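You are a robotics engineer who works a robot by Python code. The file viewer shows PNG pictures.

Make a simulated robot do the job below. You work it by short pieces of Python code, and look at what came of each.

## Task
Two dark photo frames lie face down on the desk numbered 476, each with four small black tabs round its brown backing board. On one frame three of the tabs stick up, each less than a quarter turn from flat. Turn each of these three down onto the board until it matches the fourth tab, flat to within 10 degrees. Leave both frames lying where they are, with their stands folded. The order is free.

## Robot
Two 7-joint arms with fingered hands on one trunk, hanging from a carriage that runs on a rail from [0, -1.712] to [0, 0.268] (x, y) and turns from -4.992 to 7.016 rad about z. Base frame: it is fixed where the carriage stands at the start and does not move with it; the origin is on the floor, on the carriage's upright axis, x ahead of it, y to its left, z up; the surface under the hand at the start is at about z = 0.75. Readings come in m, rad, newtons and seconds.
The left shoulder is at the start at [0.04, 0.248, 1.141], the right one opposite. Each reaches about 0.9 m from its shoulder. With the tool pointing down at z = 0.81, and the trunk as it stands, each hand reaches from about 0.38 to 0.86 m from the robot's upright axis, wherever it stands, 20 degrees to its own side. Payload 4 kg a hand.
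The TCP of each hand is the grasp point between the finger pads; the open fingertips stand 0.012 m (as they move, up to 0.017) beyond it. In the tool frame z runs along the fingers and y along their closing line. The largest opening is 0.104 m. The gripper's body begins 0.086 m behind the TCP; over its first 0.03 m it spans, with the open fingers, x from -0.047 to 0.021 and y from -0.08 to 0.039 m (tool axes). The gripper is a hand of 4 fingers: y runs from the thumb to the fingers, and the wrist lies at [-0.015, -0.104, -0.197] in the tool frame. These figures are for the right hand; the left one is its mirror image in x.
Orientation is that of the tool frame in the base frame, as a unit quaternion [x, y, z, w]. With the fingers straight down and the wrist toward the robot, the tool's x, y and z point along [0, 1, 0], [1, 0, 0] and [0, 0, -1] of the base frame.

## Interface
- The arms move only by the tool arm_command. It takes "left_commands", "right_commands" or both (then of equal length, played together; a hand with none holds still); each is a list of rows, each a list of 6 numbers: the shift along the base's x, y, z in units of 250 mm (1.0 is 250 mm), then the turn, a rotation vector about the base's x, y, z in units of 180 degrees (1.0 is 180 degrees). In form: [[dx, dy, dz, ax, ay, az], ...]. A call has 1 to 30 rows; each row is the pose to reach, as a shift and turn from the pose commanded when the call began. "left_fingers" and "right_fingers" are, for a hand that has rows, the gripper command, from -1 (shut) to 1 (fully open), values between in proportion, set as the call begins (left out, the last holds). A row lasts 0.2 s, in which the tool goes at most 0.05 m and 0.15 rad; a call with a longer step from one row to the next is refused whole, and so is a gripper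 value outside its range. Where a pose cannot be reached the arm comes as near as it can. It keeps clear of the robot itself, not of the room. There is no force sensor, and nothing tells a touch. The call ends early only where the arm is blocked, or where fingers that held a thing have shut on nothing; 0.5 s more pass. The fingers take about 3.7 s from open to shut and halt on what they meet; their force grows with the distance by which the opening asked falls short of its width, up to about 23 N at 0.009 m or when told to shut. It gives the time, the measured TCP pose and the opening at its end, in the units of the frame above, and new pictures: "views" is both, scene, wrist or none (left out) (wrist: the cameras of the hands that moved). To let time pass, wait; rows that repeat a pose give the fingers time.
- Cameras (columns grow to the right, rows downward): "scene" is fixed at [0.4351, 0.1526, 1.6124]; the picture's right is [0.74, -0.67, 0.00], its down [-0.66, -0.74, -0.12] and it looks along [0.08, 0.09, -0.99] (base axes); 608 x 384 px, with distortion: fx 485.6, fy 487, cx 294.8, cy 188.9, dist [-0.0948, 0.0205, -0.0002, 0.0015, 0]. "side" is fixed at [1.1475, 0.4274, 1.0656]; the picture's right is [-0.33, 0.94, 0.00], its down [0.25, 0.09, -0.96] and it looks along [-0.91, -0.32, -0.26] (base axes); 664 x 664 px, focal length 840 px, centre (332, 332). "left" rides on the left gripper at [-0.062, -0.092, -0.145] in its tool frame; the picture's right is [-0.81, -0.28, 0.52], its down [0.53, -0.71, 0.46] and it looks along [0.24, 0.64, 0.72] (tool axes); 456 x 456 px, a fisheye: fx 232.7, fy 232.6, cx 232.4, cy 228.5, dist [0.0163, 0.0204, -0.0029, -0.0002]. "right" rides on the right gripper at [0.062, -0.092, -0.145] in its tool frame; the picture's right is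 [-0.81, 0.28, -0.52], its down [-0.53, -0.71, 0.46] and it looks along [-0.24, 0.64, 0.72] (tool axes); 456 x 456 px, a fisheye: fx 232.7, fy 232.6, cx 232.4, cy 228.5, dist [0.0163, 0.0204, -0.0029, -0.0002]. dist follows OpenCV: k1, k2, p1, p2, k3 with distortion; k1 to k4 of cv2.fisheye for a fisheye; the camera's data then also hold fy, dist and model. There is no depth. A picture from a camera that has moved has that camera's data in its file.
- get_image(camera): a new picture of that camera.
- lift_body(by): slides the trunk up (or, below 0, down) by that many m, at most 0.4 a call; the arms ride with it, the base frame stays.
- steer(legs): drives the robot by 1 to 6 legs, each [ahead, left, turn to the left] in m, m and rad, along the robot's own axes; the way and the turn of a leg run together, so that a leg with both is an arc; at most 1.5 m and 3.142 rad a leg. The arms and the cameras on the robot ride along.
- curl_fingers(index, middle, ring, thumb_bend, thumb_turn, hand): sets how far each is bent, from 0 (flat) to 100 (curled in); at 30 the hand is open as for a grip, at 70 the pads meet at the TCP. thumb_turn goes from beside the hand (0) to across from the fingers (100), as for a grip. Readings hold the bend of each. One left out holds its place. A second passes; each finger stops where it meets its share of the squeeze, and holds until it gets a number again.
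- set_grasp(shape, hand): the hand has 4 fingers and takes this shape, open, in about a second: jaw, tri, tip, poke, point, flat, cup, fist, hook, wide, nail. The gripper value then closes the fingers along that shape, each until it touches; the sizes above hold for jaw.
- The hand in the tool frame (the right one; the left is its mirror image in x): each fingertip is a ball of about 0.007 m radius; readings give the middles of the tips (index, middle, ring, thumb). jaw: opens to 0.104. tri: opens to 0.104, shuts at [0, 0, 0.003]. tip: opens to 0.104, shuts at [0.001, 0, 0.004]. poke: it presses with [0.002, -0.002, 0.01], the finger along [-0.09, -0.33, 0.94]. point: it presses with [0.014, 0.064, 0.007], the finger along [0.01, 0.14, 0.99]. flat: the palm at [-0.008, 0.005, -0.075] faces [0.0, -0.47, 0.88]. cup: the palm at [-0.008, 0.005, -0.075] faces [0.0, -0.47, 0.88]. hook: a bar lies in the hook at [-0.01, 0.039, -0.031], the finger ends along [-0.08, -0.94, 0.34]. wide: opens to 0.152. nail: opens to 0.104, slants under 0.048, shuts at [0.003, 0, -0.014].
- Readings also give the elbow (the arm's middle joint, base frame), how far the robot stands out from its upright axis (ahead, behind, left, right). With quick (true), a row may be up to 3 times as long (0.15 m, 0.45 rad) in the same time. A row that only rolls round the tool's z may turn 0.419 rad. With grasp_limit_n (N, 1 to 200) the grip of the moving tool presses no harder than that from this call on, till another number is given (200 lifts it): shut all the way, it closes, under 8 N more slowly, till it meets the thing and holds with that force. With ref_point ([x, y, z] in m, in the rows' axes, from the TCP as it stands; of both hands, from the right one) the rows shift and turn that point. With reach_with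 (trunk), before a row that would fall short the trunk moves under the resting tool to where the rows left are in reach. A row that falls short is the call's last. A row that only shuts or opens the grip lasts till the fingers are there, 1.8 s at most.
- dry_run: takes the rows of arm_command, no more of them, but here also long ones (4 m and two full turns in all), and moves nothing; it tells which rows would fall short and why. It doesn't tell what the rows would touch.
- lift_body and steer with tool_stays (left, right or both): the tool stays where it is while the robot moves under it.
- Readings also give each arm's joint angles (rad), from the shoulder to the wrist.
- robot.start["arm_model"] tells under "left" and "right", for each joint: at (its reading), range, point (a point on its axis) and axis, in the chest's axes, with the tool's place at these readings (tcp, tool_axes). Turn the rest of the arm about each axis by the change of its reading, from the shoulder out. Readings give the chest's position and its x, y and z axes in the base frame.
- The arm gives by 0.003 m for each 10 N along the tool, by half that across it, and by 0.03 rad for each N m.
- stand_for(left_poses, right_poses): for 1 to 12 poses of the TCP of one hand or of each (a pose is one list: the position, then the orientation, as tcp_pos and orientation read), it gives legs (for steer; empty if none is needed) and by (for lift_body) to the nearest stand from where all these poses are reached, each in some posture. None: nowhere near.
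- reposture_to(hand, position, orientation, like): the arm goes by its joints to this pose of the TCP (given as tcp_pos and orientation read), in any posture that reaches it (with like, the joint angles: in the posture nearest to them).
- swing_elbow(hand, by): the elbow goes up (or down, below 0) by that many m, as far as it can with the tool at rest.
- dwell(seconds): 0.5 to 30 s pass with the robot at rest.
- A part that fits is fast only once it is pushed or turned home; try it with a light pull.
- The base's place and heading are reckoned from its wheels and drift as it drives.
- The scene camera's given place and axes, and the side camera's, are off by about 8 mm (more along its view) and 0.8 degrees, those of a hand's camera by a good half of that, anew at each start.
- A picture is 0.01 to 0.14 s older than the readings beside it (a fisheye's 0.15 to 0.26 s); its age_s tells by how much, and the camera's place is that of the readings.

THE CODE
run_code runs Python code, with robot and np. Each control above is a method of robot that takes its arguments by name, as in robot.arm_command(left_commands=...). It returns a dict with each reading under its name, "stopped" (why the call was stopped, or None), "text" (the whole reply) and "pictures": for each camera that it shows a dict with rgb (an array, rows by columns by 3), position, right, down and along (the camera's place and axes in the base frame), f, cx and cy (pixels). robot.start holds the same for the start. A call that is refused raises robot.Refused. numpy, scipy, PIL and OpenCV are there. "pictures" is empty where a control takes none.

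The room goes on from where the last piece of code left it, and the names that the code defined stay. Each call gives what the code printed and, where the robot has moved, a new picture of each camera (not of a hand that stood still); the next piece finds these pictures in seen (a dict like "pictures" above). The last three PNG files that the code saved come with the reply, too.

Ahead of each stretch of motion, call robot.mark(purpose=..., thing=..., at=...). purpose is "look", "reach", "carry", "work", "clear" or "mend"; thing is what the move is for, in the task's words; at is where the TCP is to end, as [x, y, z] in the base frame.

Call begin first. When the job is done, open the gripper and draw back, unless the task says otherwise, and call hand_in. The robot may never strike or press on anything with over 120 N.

Request:
begin()

```text
The code runs in /workdir/runs/start0.
t: 0.0
left_tcp_pos: [0.3668, 0.3983, 1.014]
left_orientation: [0.707, 0.707, 0.0, 0.0]
left_width: 0.1037
left_shape: jaw
left_bend: [30.0, 30.0, 30.0, 30.0, 97.0]
left_fingertips: [[-0.0055, 0.0584, 0.0028], [0.011, 0.0595, 0.0043], [0.0287, 0.0599, 0.0005], [-0.0002, -0.0588, 0.0016]]
left_joint angles: [-0.099, 0.894, 0.682, 2.454, 1.122, -1.824, 0.372]
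left_elbow: [0.0451, 0.5131, 0.9513]
right_tcp_pos: [0.5807, 0.0035, 1.0102]
right_orientation: [0.707, 0.707, 0.0, 0.0]
right_width: 0.1035
right_shape: jaw
right_bend: [30.0, 30.0, 30.0, 30.0, 97.0]
right_fingertips: [[0.0059, 0.0579, 0.0028], [-0.0116, 0.06, 0.0032], [-0.0276, 0.0586, -0.0002], [0.0009, -0.0589, 0.0022]]
right_joint angles: [0.92, -0.066, -0.595, 1.665, 0.106, -1.927, 0.627]
right_elbow: [0.3144, -0.2098, 0.9672]
trunk travel left (down, up): [-0.263, 0.5]
robot x, y, heading: [0.0013, -0.0009, -0.001]
stands out: [0.657, 0.094, 0.592, 0.312]
chest position: [0.0012, -0.0002, 1.1407]
chest axes: [[1.0, 0.0, 0.0], [0.0, 1.0, 0.0], [0.0, 0.0, 1.0]]
at 0 s; pictures: scene, right, left, side
```

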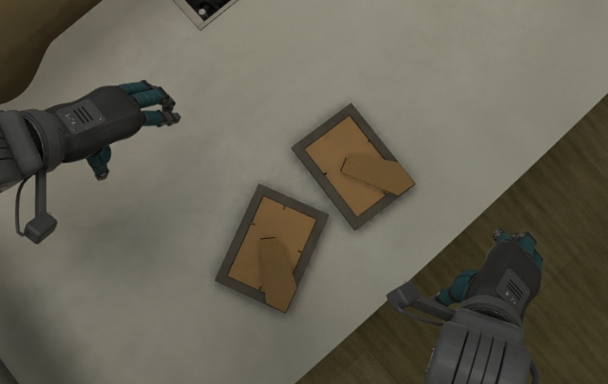

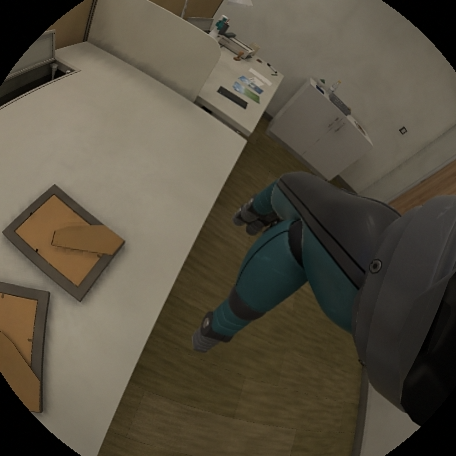

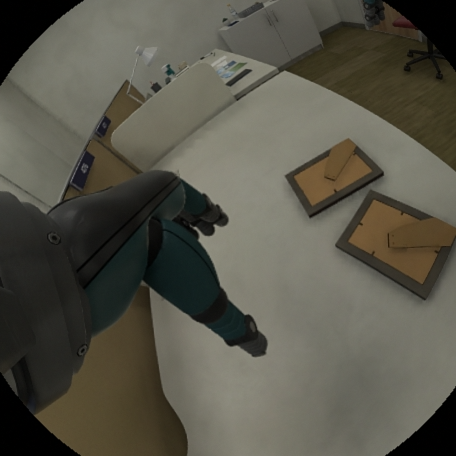

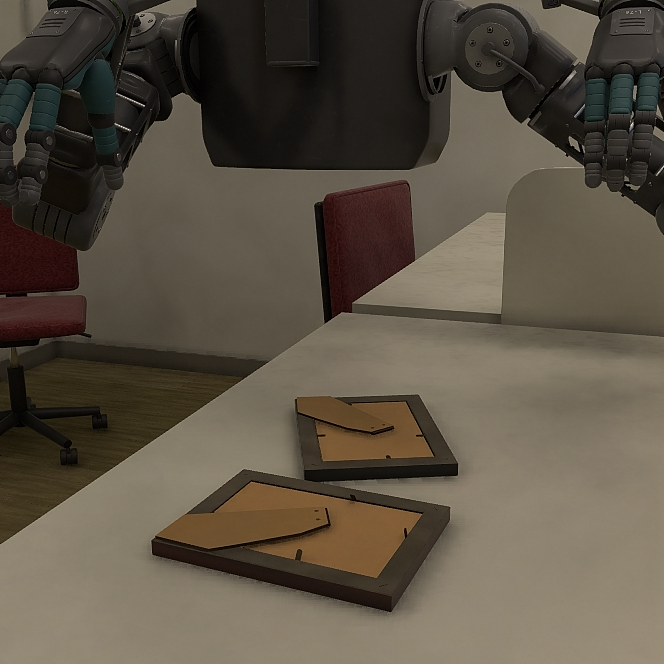

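```python
from PIL import Image
import cv2
print(robot.start.keys())
P=robot.start['pictures']
for k,v in P.items():
    print(k,{a:(b if a!='rgb' else b.shape) for a,b in v.items()})
def crop(p,box,s,name,gain=1.6):
    im=Image.fromarray(np.clip(p['rgb'].astype(float)*gain,0,255).astype(np.uint8)).crop(box)
    im=im.resize((im.width*s,im.height*s),Image.BICUBIC); im.save(name)
crop(P['side'],(140,450,460,620),4,'a.png')
crop(P['side'],(280,380,470,490),6,'b.png')
crop(P['scene'],(200,90,430,325),5,'c.png')
print(robot.start['arm_model'])
```

```text
dict_keys(['stopped', 'text', 't', 'left_tcp_pos', 'left_orientation', 'left_width', 'left_shape', 'left_bend', 'left_fingertips', 'left_joint angles', 'left_elbow', 'right_tcp_pos', 'right_orientation', 'right_width', 'right_shape', 'right_bend', 'right_fingertips', 'right_joint angles', 'right_elbow', 'trunk travel left (down, up)', 'robot x, y, heading', 'stands out', 'chest position', 'chest axes', 'pictures', 'arm_model'])
scene {'position': array([0.4351, 0.1526, 1.6124]), 'right': array([ 0.7442, -0.668 ,  0.    ]), 'down': array([-0.6632, -0.7388, -0.1196]), 'along': array([ 0.0799,  0.089 , -0.9928]), 'f': 485.6, 'cx': 294.8, 'cy': 188.9, 'fy': 487.0, 'dist': array([-0.0948,  0.0205, -0.0002,  0.0015,  0.    ]), 'model': 'radial', 'age_s': 0.053, 'rgb': (384, 608, 3)}
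right {'position': array([0.4895, 0.0645, 1.1562]), 'right': array([ 0.2764, -0.8095,  0.5179]), 'down': array([-0.7136, -0.5339, -0.4536]), 'along': array([ 0.6437, -0.2442, -0.7253]), 'f': 232.7, 'cx': 232.4, 'cy': 228.5, 'fy': 232.6, 'dist': array([ 0.0163,  0.0204, -0.0029, -0.0002]), 'model': 'fisheye', 'age_s': 0.222, 'rgb': (456, 456, 3)}
left {'position': array([0.277 , 0.3366, 1.1587]), 'right': array([-0.2752, -0.8099, -0.518 ]), 'down': array([-0.7125,  0.5336, -0.4557]), 'along': array([ 0.6455,  0.2436, -0.7239]), 'f': 232.7, 'cx': 232.4, 'cy': 228.5, 'fy': 232.6, 'dist': array([ 0.0163,  0.0204, -0.0029, -0.0002]), 'model': 'fisheye', 'age_s': 0.176, 'rgb': (456, 456, 3)}
side {'position': array([1.1475, 0.4274, 1.0656]), 'right': array([-0.3331,  0.9429,  0.    ]), 'down': array([ 0.2476,  0.0874, -0.9649]), 'along': array([-0.9098, -0.3214, -0.2625]), 'f': 840.4, 'cx': 332.0, 'cy': 332.0, 'age_s': 0.077, 'rgb': (664, 664, 3)}
{'left': {'at': [-0.09931, 0.89396, 0.6819, 2.45376, 1.12207, -1.82439, 0.37176], 'range': [[-1.15192, 2.96706], [-0.40143, 2.56563], [-2.56563, 2.56563], [0.03491, 2.51327], [-2.86234, 2.86234], [-2.00713, 2.00713], [-3.00197, 3.00197]], 'point': [[0.04, 0.1765, 0.0], [0.04, 0.2483, 0.0], [0.0339, 0.3241, -0.0607], [0.0451, 0.5133, -0.1896], [0.1274, 0.4984, -0.1084], [0.2635, 0.4143, 0.0693], [0.2966, 0.4143, 0.0253]], 'axis': [[0.0, -1.0, 0.0], [0.9951, 0.0, -0.0992], [0.0621, -0.7795, 0.6233], [0.5671, -0.4863, -0.6647], [-0.5694, 0.3517, -0.7431], [-0.2902, -0.9317, -0.2185], [-0.6017, 0.0001, 0.7987]], 'slides': [False, False, False, False, False, False, False], 'tcp': [0.368, 0.3993, -0.128], 'tool_axes': [[0.0001, 1.0, -0.0001], [1.0, -0.0001, -0.0001], [-0.0001, -0.0001, -1.0]]}, 'right': {'at': [0.91979, -0.06615, -0.59446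, 1.66522, 0.10594, -1.92754, 0.62692], 'range': [[-1.15192, 2.96706], [-0.40143, 2.56563], [-2.56563, 2.56563], [0.03491, 2.51327], [-2.86234, 2.86234], [-2.00713, 2.00713], [-3.00197, 3.00197]], 'point': [[0.04, -0.1765, 0.0], [0.04, -0.2483, 0.0], [0.1172, -0.2418, -0.0588], [0.3121, -0.2097, -0.1752], [0.3823, -0.1441, -0.1091], [0.4769, -0.0126, 0.0667], [0.5099, -0.0126, 0.0228]], 'axis': [[0.0, -1.0, 0.0], [-0.606, 0.0, -0.7954], [0.7937, 0.066, -0.6047], [0.3829, -0.8266, 0.4124], [0.3958, 0.5502, 0.7353], [0.469, -0.8095, 0.3533], [0.6016, 0.0, -0.7988]], 'slides': [False, False, False, False, False, False, False], 'tcp': [0.5812, 0.0024, -0.1306], 'tool_axes': [[-0.0005, 1.0, -0.0004], [1.0, 0.0005, -0.0002], [-0.0002, -0.0004, -1.0]]}}
at 0 s; pictures: a.png, b.png, c.png
```

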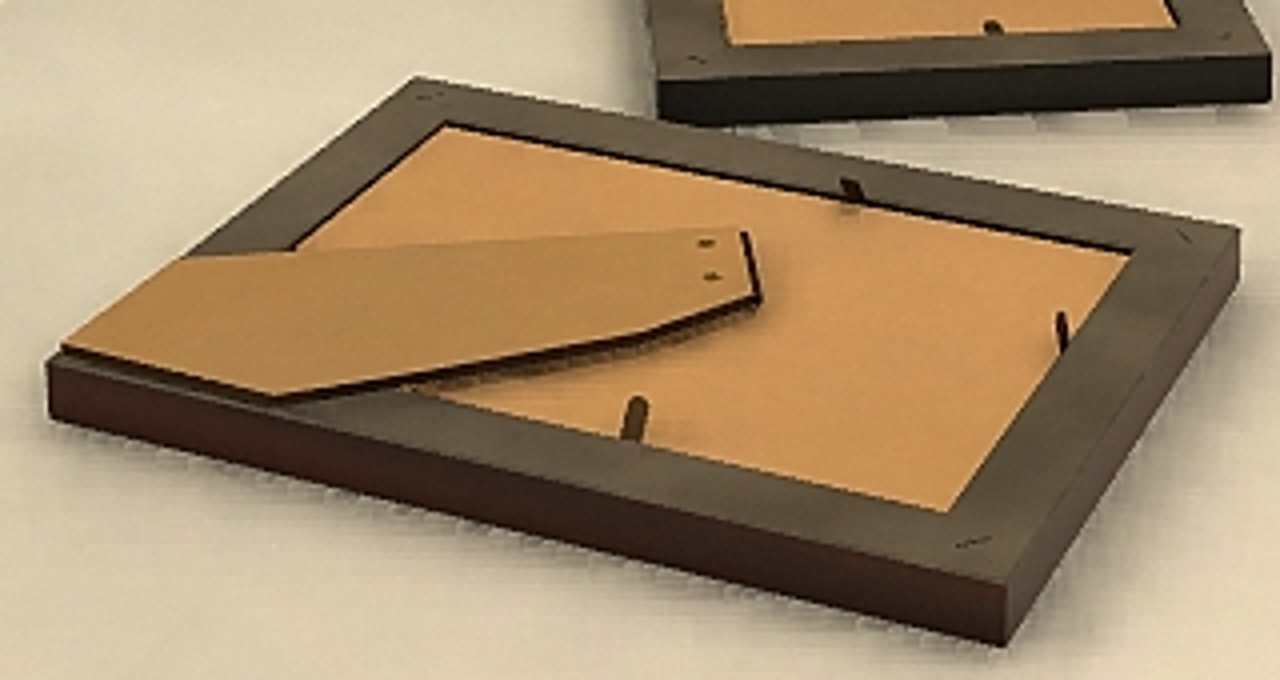

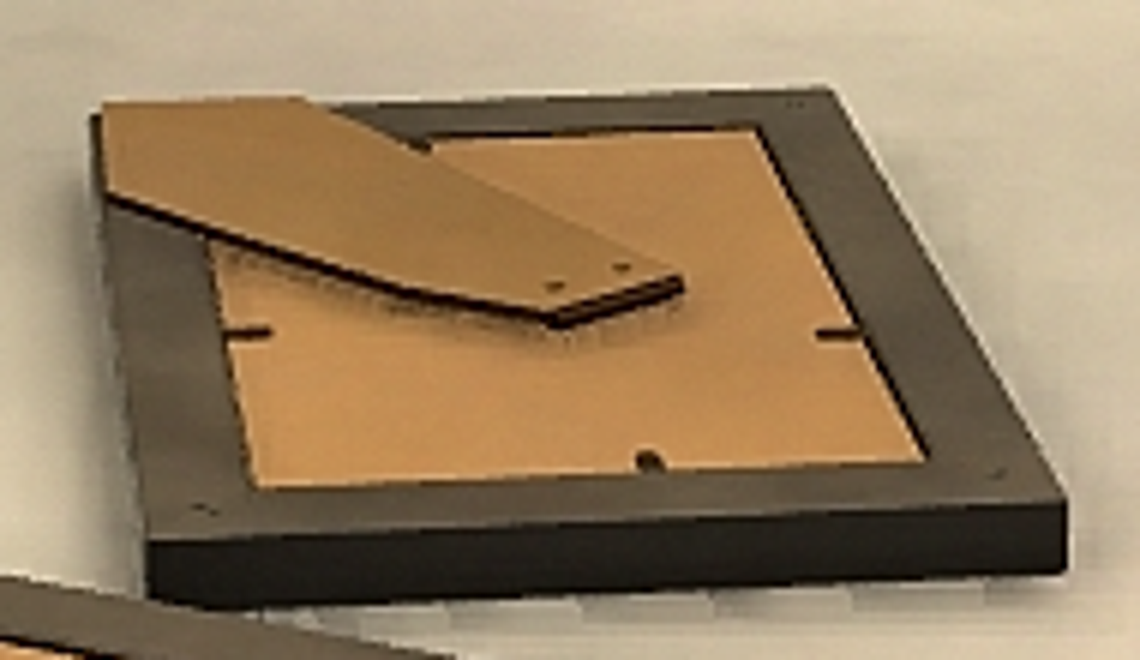

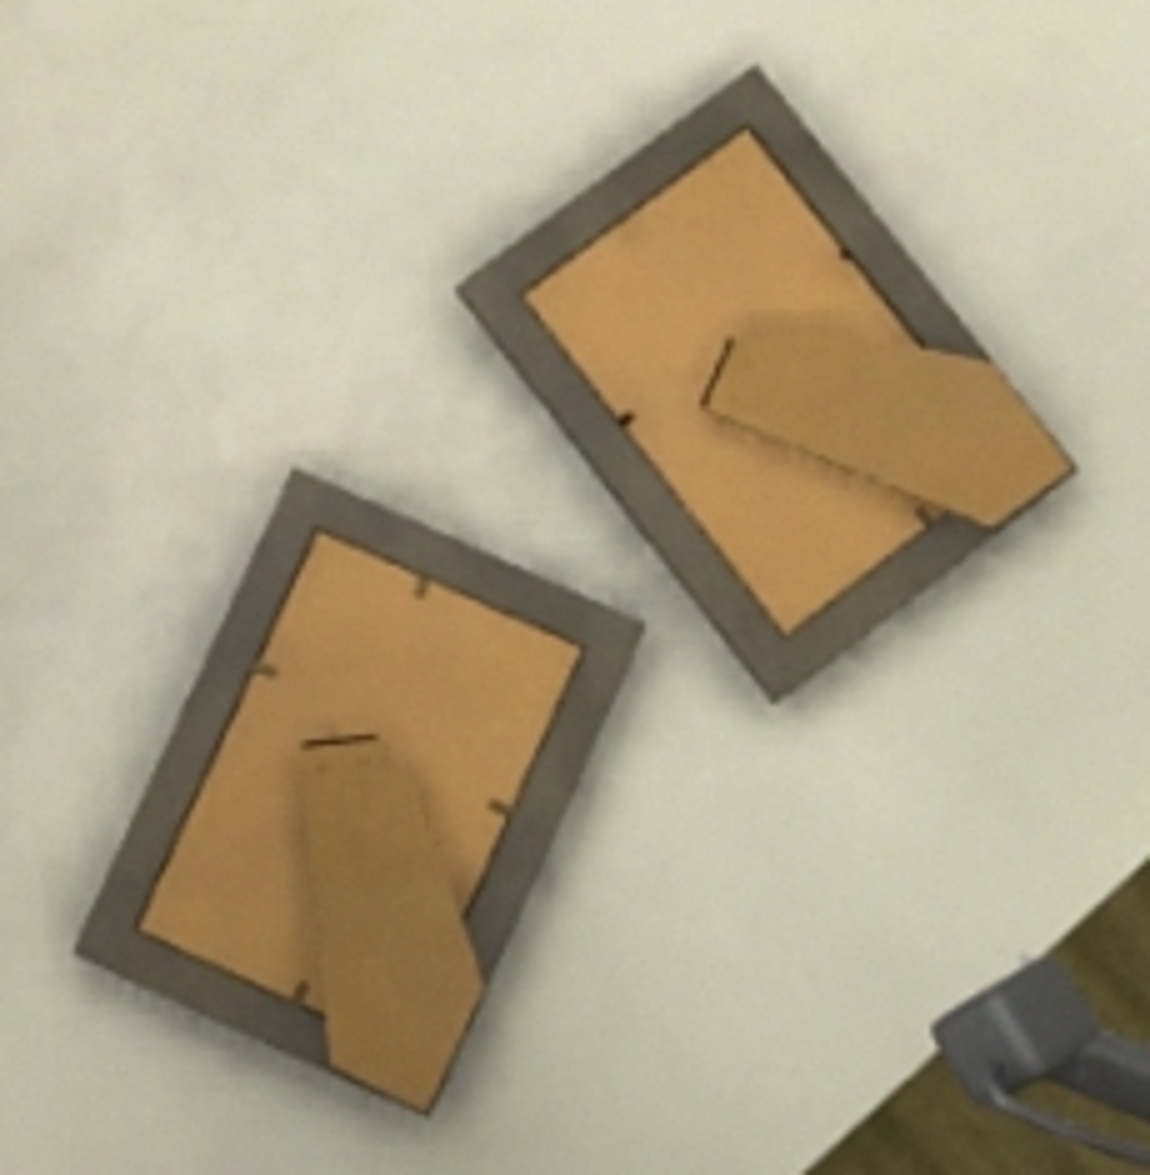

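```python
crop(P['left'],(40,30,300,230),5,'a.png')
crop(P['right'],(0,0,300,180),4,'b.png')
crop(P['right'],(0,170,140,320),7,'c.png')
```

```text
at 0 s; pictures: a.png, b.png, c.png
```

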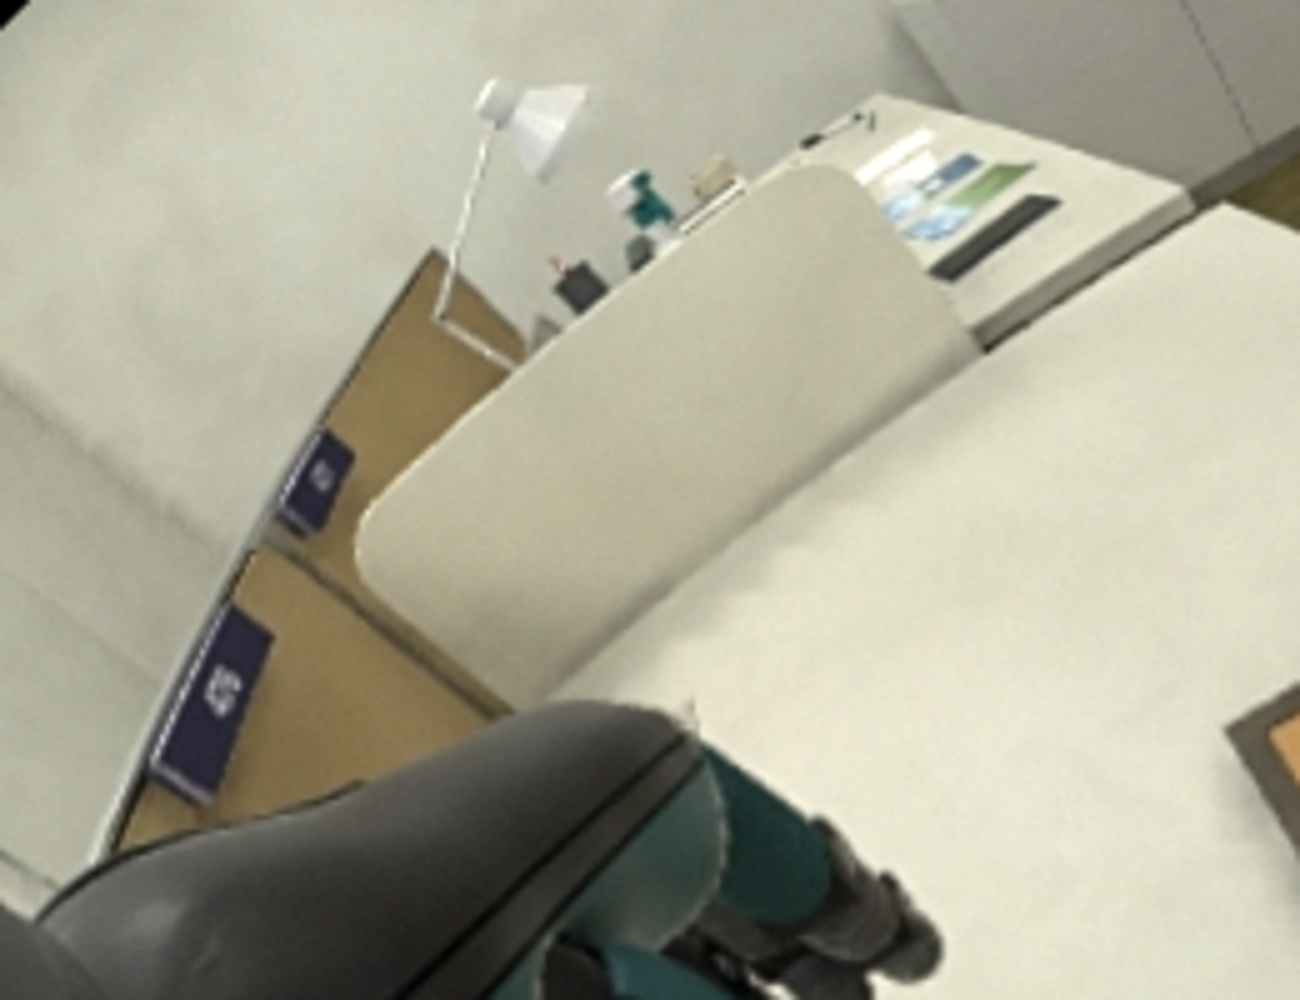

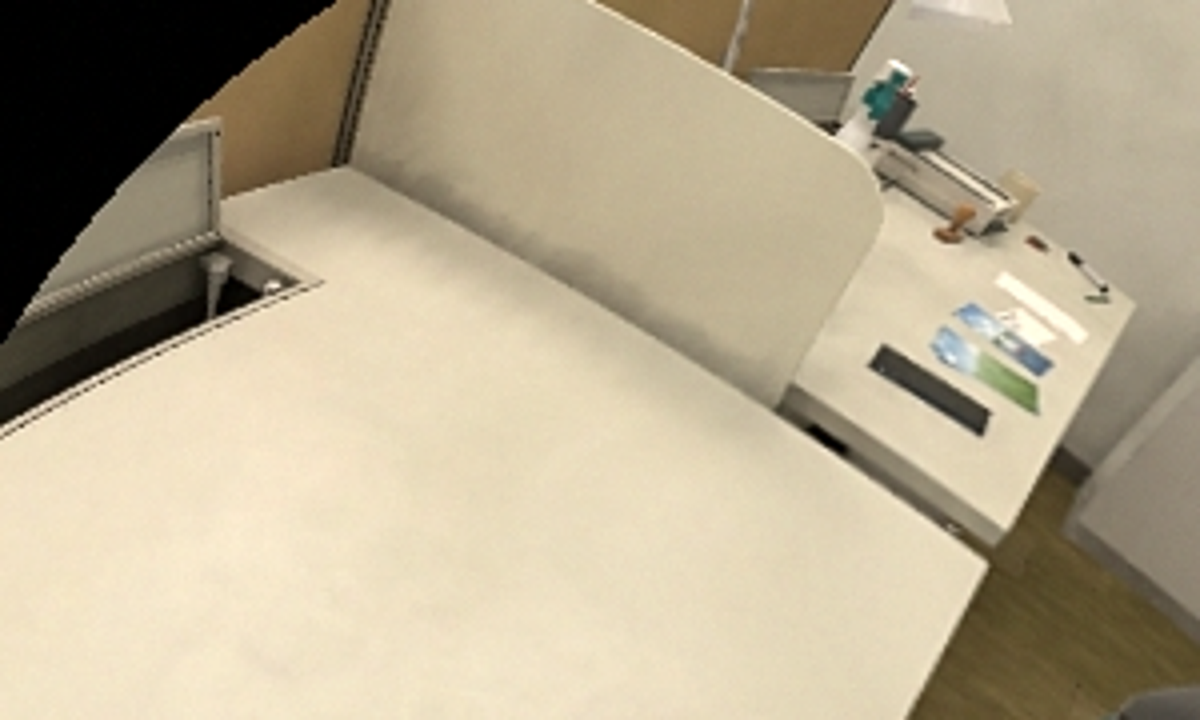

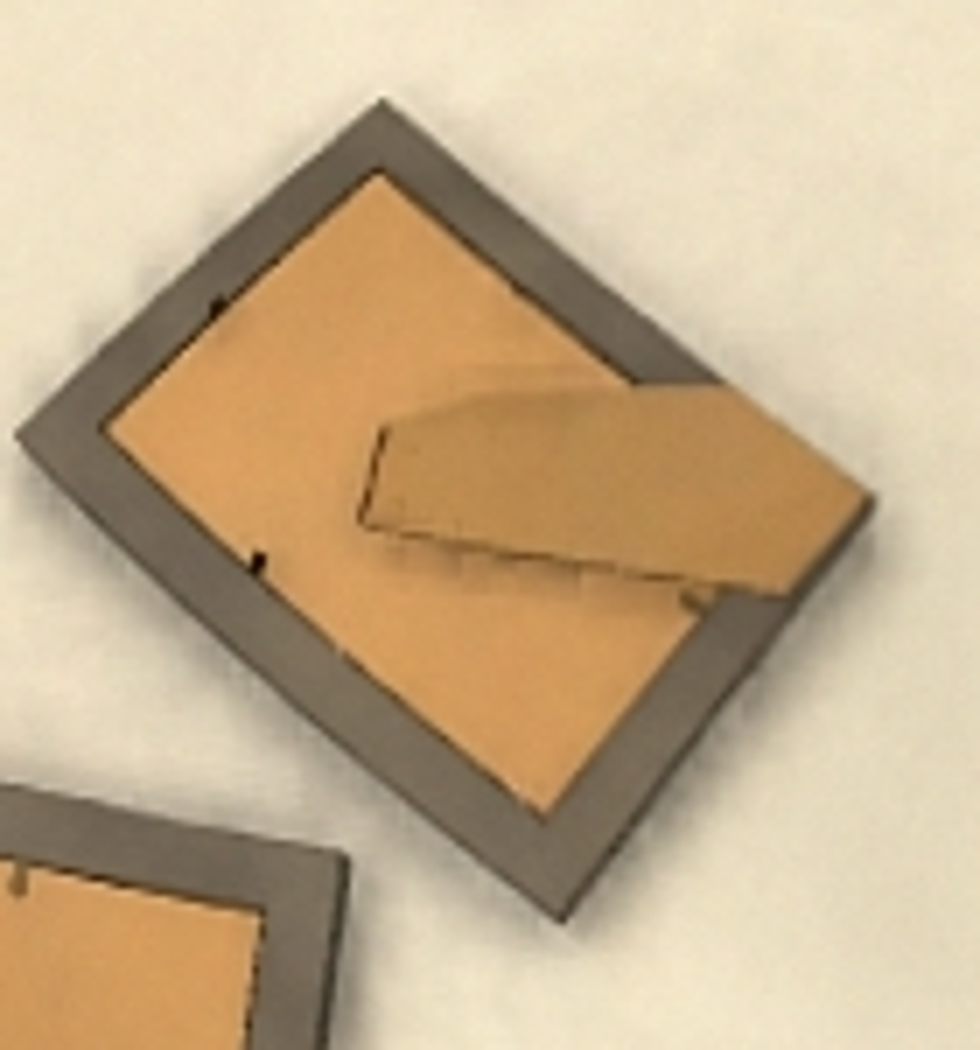

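```python
from scipy.spatial.transform import Rotation as Rot
from scipy.optimize import least_squares
def camR(p): 
    M=np.array([p['right'],p['down'],p['along']],float); u,s,vt=np.linalg.svd(M); return u@vt
def proj(p,X,d=None):
    X=np.atleast_2d(X).astype(float); R=camR(p); c=np.array(p['position'],float)
    Y=(X-c)@R.T
    if d is not None:  # correction in camera frame
        Y=Rot.from_rotvec(d[3:]).apply(Y-d[:3])
    m=p.get('model'); f=p['f']; fy=p.get('fy',f)
    if m=='fisheye':
        r=np.hypot(Y[:,0],Y[:,1]); th=np.arctan2(r,Y[:,2]); k=p['dist']
        td=th*(1+k[0]*th**2+k[1]*th**4+k[2]*th**6+k[3]*th**8)
        x=Y[:,0]/r*td; y=Y[:,1]/r*td
    else:
        x=Y[:,0]/Y[:,2]; y=Y[:,1]/Y[:,2]
        if m=='radial':
            k1,k2,p1,p2,k3=p['dist']; r2=x*x+y*y; g=1+k1*r2+k2*r2**2+k3*r2**3
            x,y=x*g+2*p1*x*y+p2*(r2+2*x*x), y*g+p1*(r2+2*y*y)+2*p2*x*y
    return np.c_[f*x+p['cx'],fy*y+p['cy']]
def tri(obs,ds=None):
    def r(X): return np.concatenate([(proj(p,X,None if ds is None else d)[0]-np.array(uv)) for (p,uv),d in zip(obs,ds or [None]*len(obs))])
    s=least_squares(r,[0.6,0.2,0.76]); return s.x,s.fun
def un(o,s,pts): return [None if q is None else (o[0]+q[0]/s-0.5,o[1]+q[1]/s-0.5) for q in pts]
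# order: far-left(+x,+y), near-left, near-right, far-right
sA=un((200,90),5,[(756,65),(457,290),(775,704),(1077,468),(748,126),(523,296),(787,638)])
dA=un((140,450),4,[(1007,585),(1240,229),(415,76),(47,358),(947,512),(1135,252),(445,121)])
rA=un((0,170),7,[(383,98),(14,435),(560,918),(874,497),(380,168),(100,430),(545,822)])
for a,b,c in zip(sA,dA,rA):
    X,r=tri([(P['scene'],a),(P['side'],b),(P['right'],c)]); print(X.round(4),r.round(1))
crop(P['left'],(275,125,456,305),6,'a.png')
crop(P['side'],(0,40,180,230),5,'b.png',2.2)
crop(P['side'],(550,40,664,230),5,'c.png',2.2)
```

```text
[0.6825 0.3007 0.7575] [-9.1 -7.8 -4.6  0.2 -2.   1.6]
[0.5479 0.3098 0.7575] [-7.8 -8.1 -5.1  0.6 -1.6  1.8]
[0.5328 0.1229 0.7564] [-7.2 -7.5 -5.  -0.4 -1.   3.6]
[0.6674 0.1132 0.7566] [-8.7 -6.8 -4.4 -0.8 -0.7  3.6]
[0.6649 0.2851 0.7575] [-8.8 -7.6 -4.7  0.2 -2.1  1.7]
[0.5632 0.2923 0.757 ] [-8.2 -7.7 -5.1  0.5 -1.6  1.6]
[0.5505 0.1381 0.7558] [-8.1 -7.5 -5.3 -0.4 -1.1  3.2]
at 0 s; pictures: a.png, b.png, c.png
```

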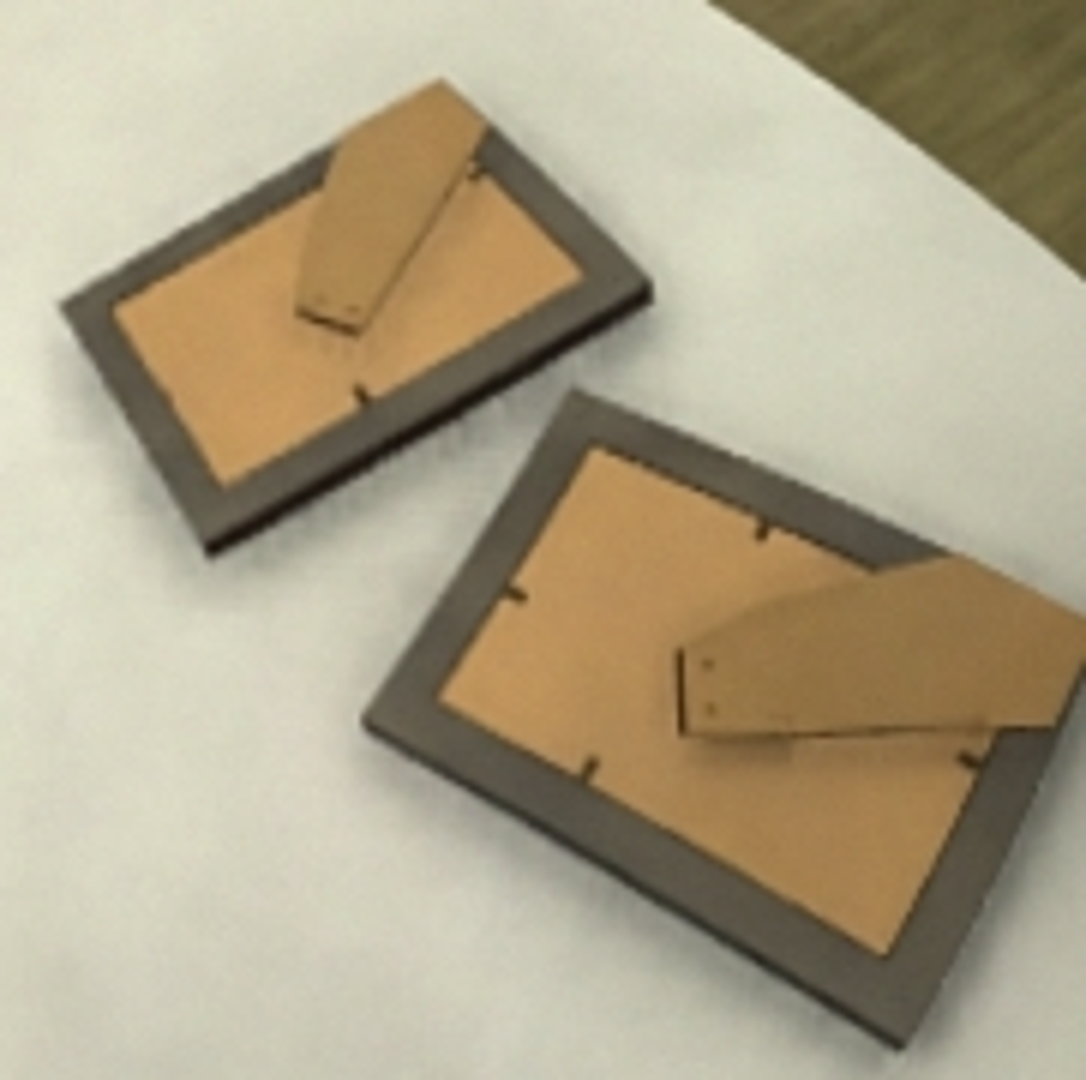

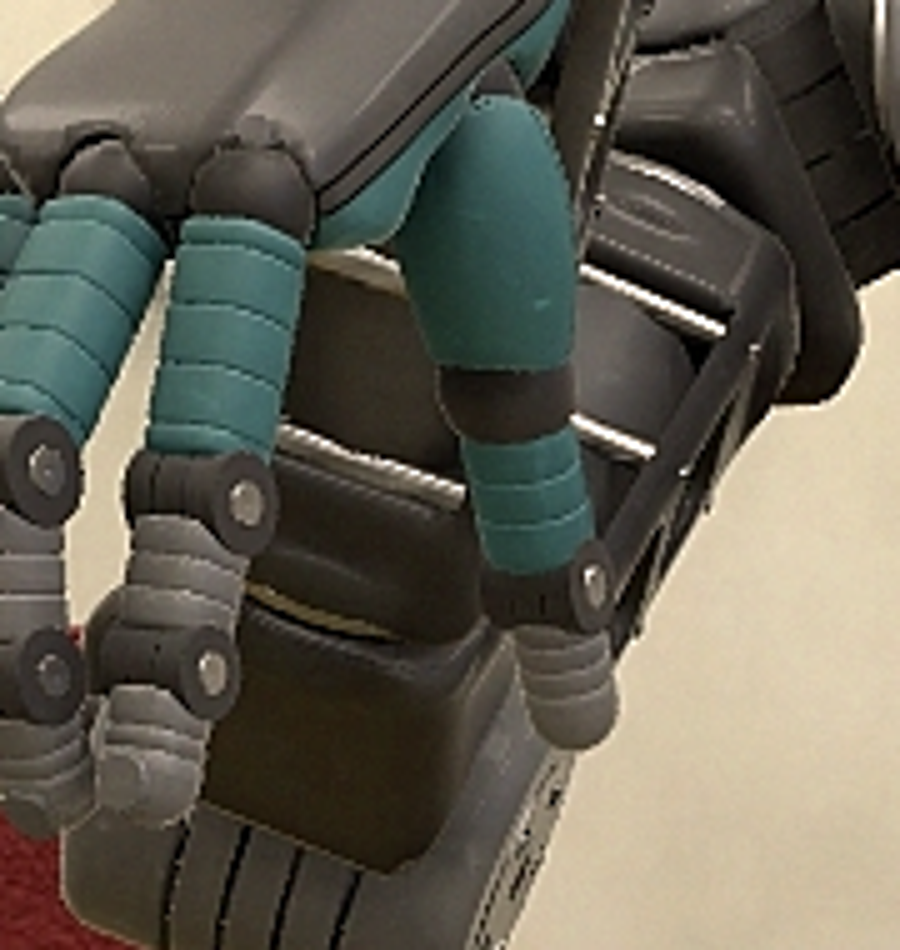

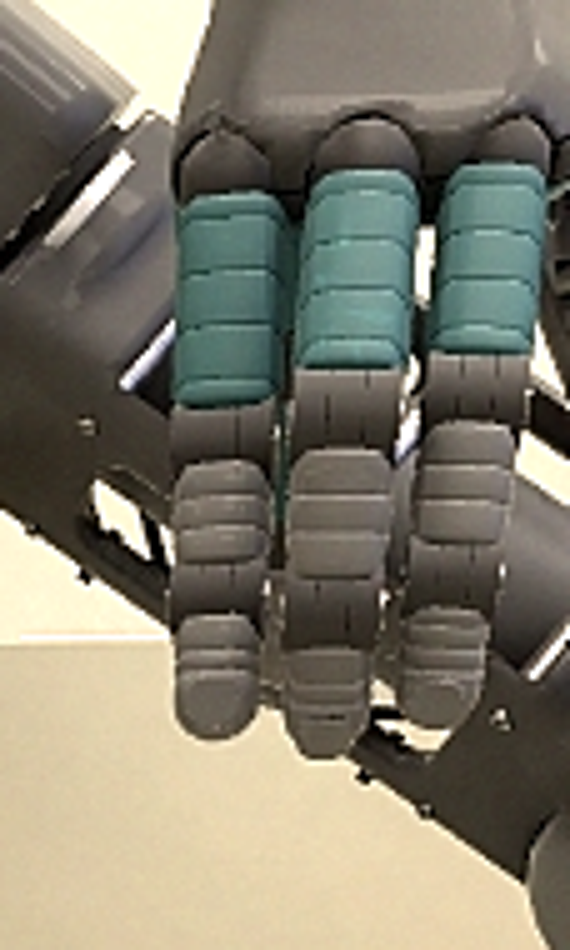

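```python
S=robot.start
def tips(S,h):
    return Rot.from_quat(S[h+'_orientation']).apply(np.array(S[h+'_fingertips']))+np.array(S[h+'_tcp_pos'])
from PIL import ImageDraw
def view(p,box,s,pts=None,gain=1.8,d=None,lines=None,rad=None):
    im=Image.fromarray(np.clip(p['rgb'].astype(float)*gain,0,255).astype(np.uint8)).crop(box)
    im=im.resize((im.width*s,im.height*s),Image.BICUBIC); dr=ImageDraw.Draw(im)
    T=lambda X:(proj(p,X,d)+0.5-np.array(box[:2]))*s
    if pts is not None:
        for u,v in T(pts): dr.line([u-5,v,u+5,v],fill='red'); dr.line([u,v-5,u,v+5],fill='red')
    if lines is not None:
        for L in lines: dr.line([tuple(q) for q in T(L)],fill=(0,255,0))
    return im
def sheet(ims,name):
    W=sum(i.width for i in ims); H=max(i.height for i in ims); o=Image.new('RGB',(W,H)); x=0
    for i in ims: o.paste(i,(x,0)); x+=i.width
    o.save(name)
T=np.r_[tips(S,'left'),tips(S,'right')]
sheet([view(P['scene'],(80,70,200,200),6,T),view(P['scene'],(420,210,560,330),6,T)],'a.png')
sheet([view(P['left'],(170,180,290,370),6,T),view(P['right'],(180,180,300,370),6,T)],'b.png')
sheet([view(P['side'],(0,120,140,220),6,T),view(P['side'],(564,120,664,220),6,T)],'c.png')
```

```text
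at 0 s; pictures: a.png, b.png, c.png
```

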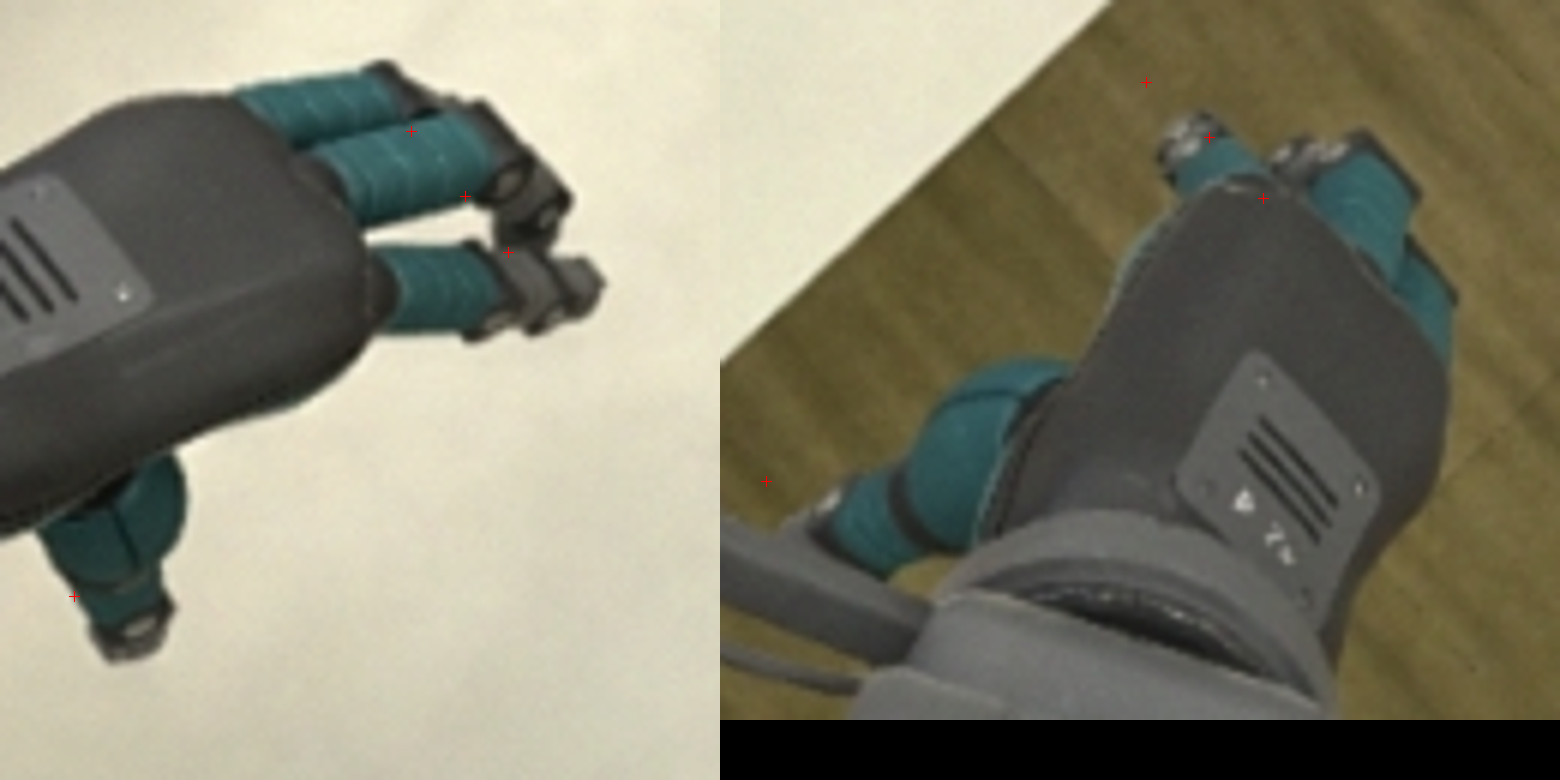

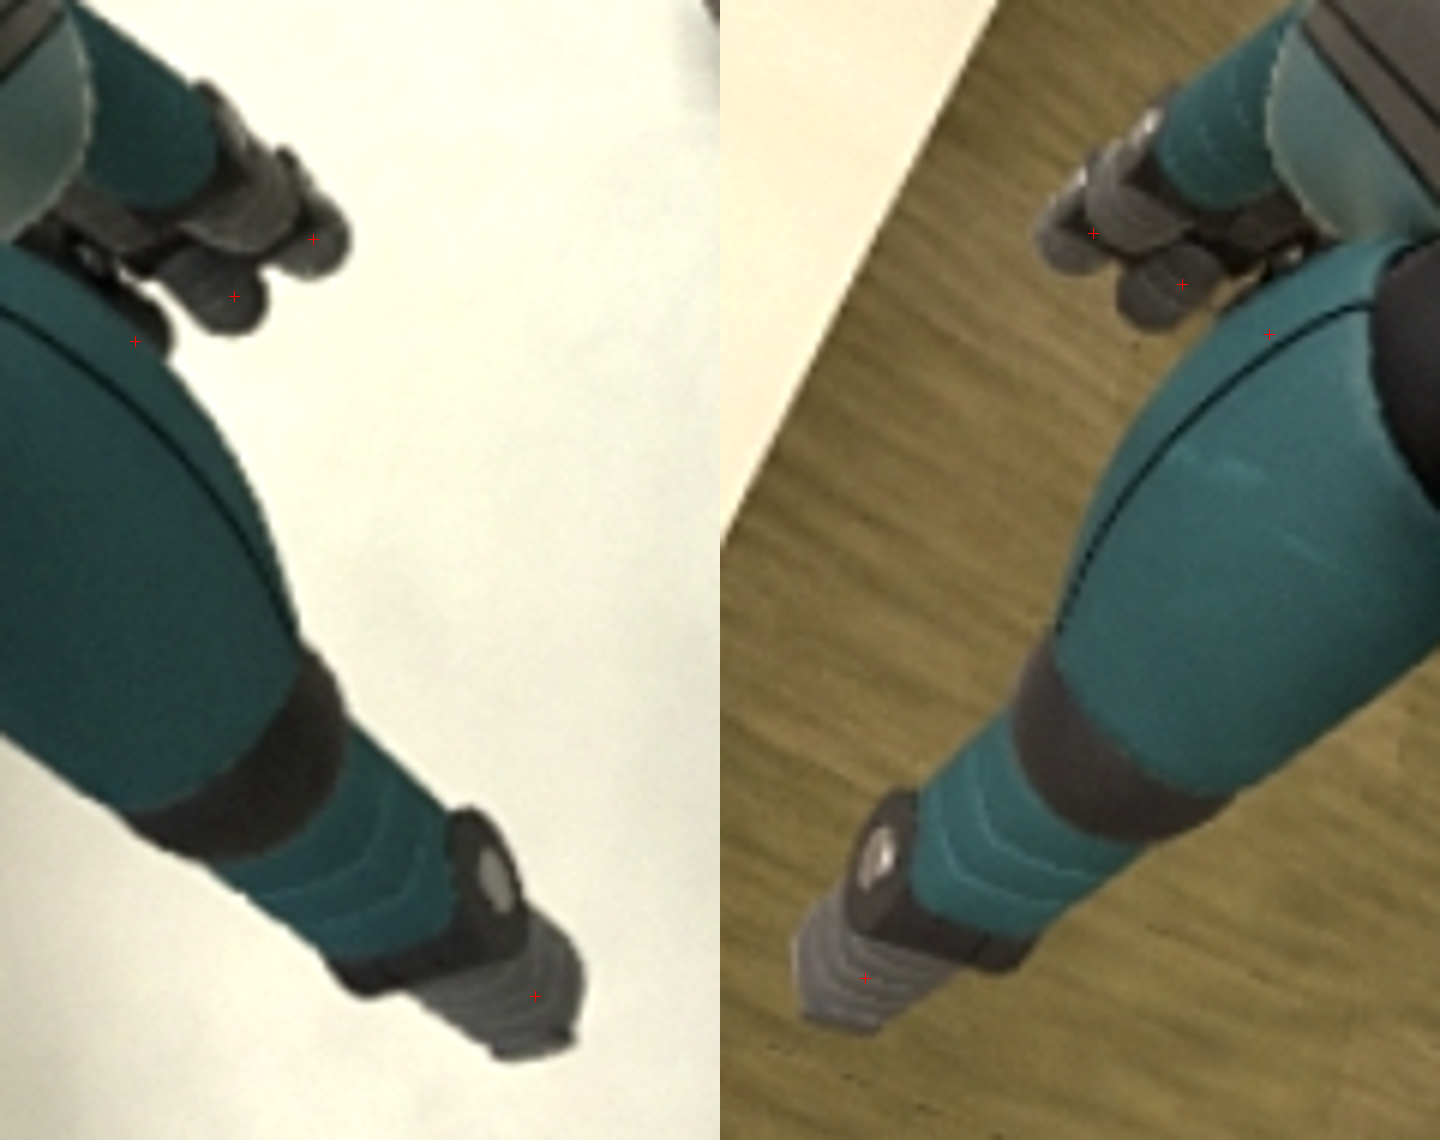

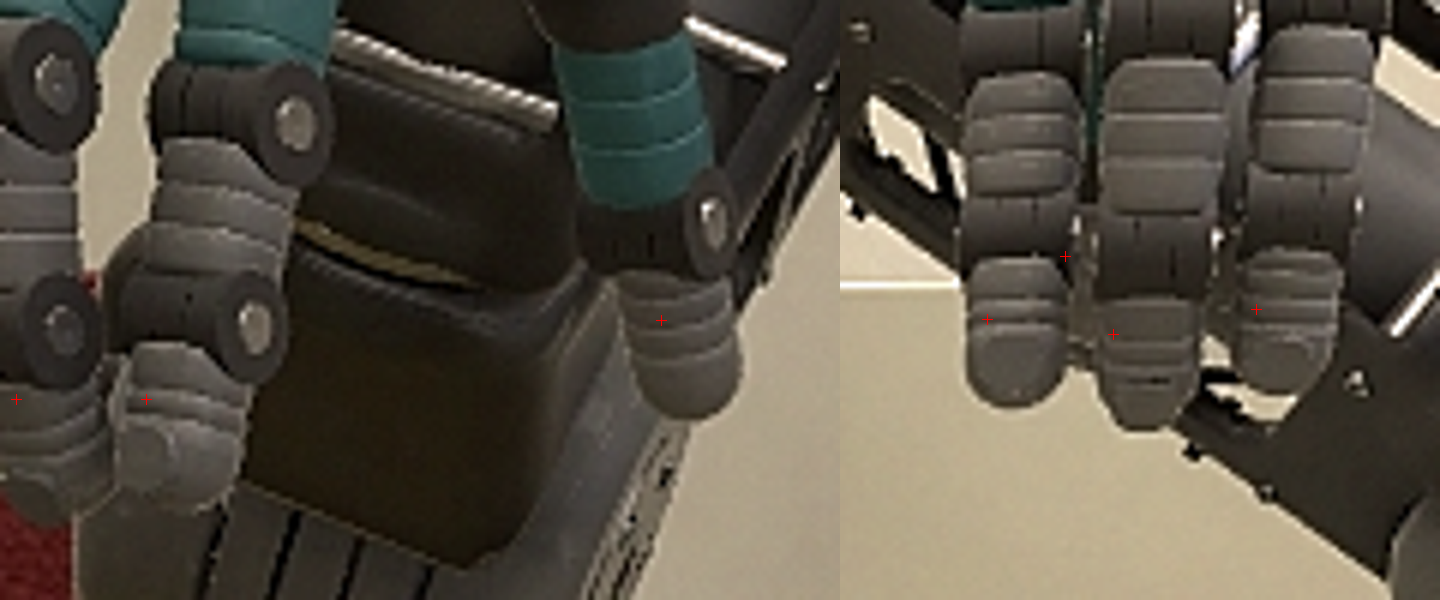

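```python
TL=tips(S,'left'); TR=tips(S,'right')
tipobs=[] # (camname, pic, X, uv, sigma)
def addt(c,p,o,s,L):
    for X,q,sg in L: tipobs.append((c,p,np.array(X),np.array(un(o,s,[q])[0]),sg))
addt('scene',P['scene'],(80,70),6,[(TL[3],(127,625),1.5),(TL[0],(573,287),1),(TL[1],(525,228),1.5)])
addt('scene',P['scene'],(420,210),6,[(TR[3],(88,530),3),(TR[0],(467,145),3)])
addt('left',P['left'],(170,180),6,[(TL[0],(312,242),1),(TL[1],(230,297),1),(TL[3],(530,995),1.5)])
addt('right',P['right'],(180,180),6,[(TR[0],(353,237),1),(TR[1],(435,294),1),(TR[3],(128,975),1.5)])
addt('side',P['side'],(0,120),6,[(TR[3],(688,368),1.5),(TR[0],(178,452),1.5),(TR[1],(48,465),2)])
addt('side',P['side'],(564,120),6,[(TL[0],(176,360),1.5),(TL[1],(308,380),1.5),(TL[2],(443,348),1.5)])
lA=un((275,125),6,[(58,302),(207,543),(654,281),None,(113,305),(225,488),(584,273)])
# B local: same convention (0: +u,+v ; 1: -u,+v ; 2: -u,-v ; 3:+u,-v (stand corner))
sB=un((200,90),5,[(645,623),(295,468),(76,950),None,(583,650),(317,529),(137,930)])
dB=un((280,380),6,[(147,541),(1067,499),(833,88),None,(254,489),(932,461),(762,124)])
lB=un((275,125),6,[(575,387),(362,718),(903,1043),None,(594,446),(438,697),(885,956)])
rB=un((0,170),7,[(345,853),None,None,None,(265,908),None,None])
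sA[3]=None; rA[3]=None
cobs=[('scene',P['scene'],0,sA),('side',P['side'],0,dA),('right',P['right'],0,rA),('left',P['left'],0,lA),
      ('scene',P['scene'],1,sB),('side',P['side'],1,dB),('right',P['right'],1,rB),('left',P['left'],1,lB)]
CN=['scene','side','left','right']
def fr(g,i,uvw):
    x,y,a=g[3*i:3*i+3]; uvw=np.atleast_2d(uvw)
    return Rot.from_euler('z',a).apply(uvw)+[x,y,g[9]]
def corners(g,i):
    W,L,b=g[6:9]; sg=np.array([(1,1),(-1,1),(-1,-1),(1,-1)])
    return fr(g,i,np.c_[np.r_[sg*[W/2,L/2],sg*[W/2-b,L/2-b]],np.zeros(8)])
def unpack(x): return x[:11],{c:x[11+6*i:17+6*i] for i,c in enumerate(CN)}
def prior(D):
    r=[]
    for c in CN:
        k=1 if c in('scene','side') else 0.55
        r+=list(D[c]/(k*np.array([.005,.005,.008,.009,.009,.009])))
    return r
dbot=un((140,450),4,[(1005,647),(1238,277),None,(50,417)])
def res(x):
    g,D=unpack(x); r=prior(D)
    for c,p,X,uv,sg in tipobs: r+=list((proj(p,X,D[c])[0]-uv)/sg)
    for c,p,i,L in cobs:
        U=proj(p,corners(g,i),D[c])
        for k,q in enumerate(L):
            if q is not None: r+=list((U[k]-q)/0.5)
    U=proj(P['side'],corners(g,0)-[0,0,g[10]],D['side'])
    for k,q in enumerate(dbot):
        if q is not None: r+=list((U[k]-q)/0.7)
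    return np.array(r)
x0=np.r_[0.607,0.21,-0.07,0.41,0.2,-1.1,0.135,0.187,0.017,0.76,0.013,np.zeros(24)]
s=least_squares(res,x0,x_scale=0.01); X0=s.x; g,D=unpack(s.x)
cov=np.linalg.inv(s.jac.T@s.jac)
np.set_printoptions(suppress=True,precision=4,linewidth=150)
print(g,np.sqrt(np.diag(cov))[:11]); print(D); print(s.fun.round(1))
```

```text
[ 0.6083  0.2109 -0.069   0.4055  0.1966 -1.1391  0.1357  0.1855  0.0166  0.7641  0.0111] [0.0008 0.0006 0.0027 0.0009 0.0006 0.0029 0.0004 0.0004 0.0002 0.0008 0.0004]
{'scene': array([-0.0053, -0.0008, -0.0013, -0.0143,  0.0085,  0.0126]), 'side': array([-0.0009, -0.0025,  0.0012, -0.0055,  0.0052, -0.0039]), 'left': array([ 0.0006, -0.0002, -0.0018, -0.0008,  0.0025,  0.0014]), 'right': array([ 0.0034, -0.0016, -0.0061,  0.003 ,  0.003 ,  0.0056])}
[-1.1 -0.2 -0.2 -1.6  0.9  1.4 -0.2 -0.5  0.2 -0.6  0.6 -0.4  0.2 -0.1 -0.4 -0.2  0.5  0.3  1.2 -0.6 -1.4  0.6  0.6  1.1  0.4  0.3 -1.   0.6  0.
  0.7  0.1  0.5  0.4 -0.1  0.3  0.1  0.9  0.2  0.1 -0.4  0.4  0.6  1.2 -0.4 -0.6 -1.7  0.5  0.4  0.   0.4  0.1 -0.7  0.5 -0.3  0.  -0.9  0.9 -0.2
 -0.2  0.4  0.  -0.8  0.9 -0.4 -0.1  0.9 -0.4  0.2 -0.6 -0.6 -0.3 -0.1  0.1  0.2  0.1  0.5  0.2  1.4 -0.3 -0.1 -0.8 -0.9  0.  -0.8  0.1  0.   0.
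  0.2 -0.   0.2 -0.3  0.1  0.2 -0.2 -0.1 -0.8  0.3  0.3 -1.2  0.4  0.2 -0.2 -0.8  0.5 -0.  -0.6  1.7  0.1  0.7  0.4  0.1 -0.2 -1.1  0.7  0.5 -0.8
  0.5  0.1 -0.2 -0.9  0.2 -0.5  0.3  0.8 -0.1  0.4 -0.3 -0.2  0.6 -0.  -1.1 -0.4 -0.3  0.1 -0.4  1.3 -0.8 -0.3 -0.1 -0.3  0.8  0.1  0.2 -1.3 -0.8
  0.4 -0.4  0.6  0.2 -0.5  0.1  1.3  0.4 -0.6]
at 0 s; pictures: none, as the robot has not moved
```

```python
def avg(cam,n=8):
    ps=[robot.get_image(camera=cam) for _ in range(n)]
    ps=[q['pictures'][cam] if 'pictures' in q else q for q in ps]
    p=dict(ps[0]); p['rgb']=np.mean([q['rgb'].astype(float) for q in ps],0); return p
A0={c:avg(c,6) for c in CN}
W,L,b=g[6:9]; hu,hv=W/2-b,L/2-b
def around(p,X,d,h=20,s=12,**k):
    u,v=proj(p,X,d)[0]; u=int(round(u)); v=int(round(v)); box=(u-h,v-h,u+h,v+h); print(box)
    return view(p,box,s,d=d,**k)
tb=fr(g,0,[(-hu,0.02,0),(0,hv,0),(hu,0.02,0),(0,-hv,0)])
sheet([around(A0['side'],t,D['side'],pts=tb) for t in tb[:3]],'a.png')
sheet([around(A0['scene'],t,D['scene'],h=12,s=16,pts=tb) for t in tb],'b.png')
sheet([around(A0['right'],t,D['right'],h=12,s=16,pts=tb) for t in tb],'c.png')
```

```text
(336, 479, 376, 519)
(381, 522, 421, 562)
(280, 540, 320, 580)
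(311, 162, 335, 186)
(315, 120, 339, 144)
(356, 127, 380, 151)
(367, 187, 391, 211)
(23, 239, 47, 263)
(22, 199, 46, 223)
(62, 199, 86, 223)
(83, 251, 107, 275)
at 0 s; pictures: a.png, b.png, c.png
```

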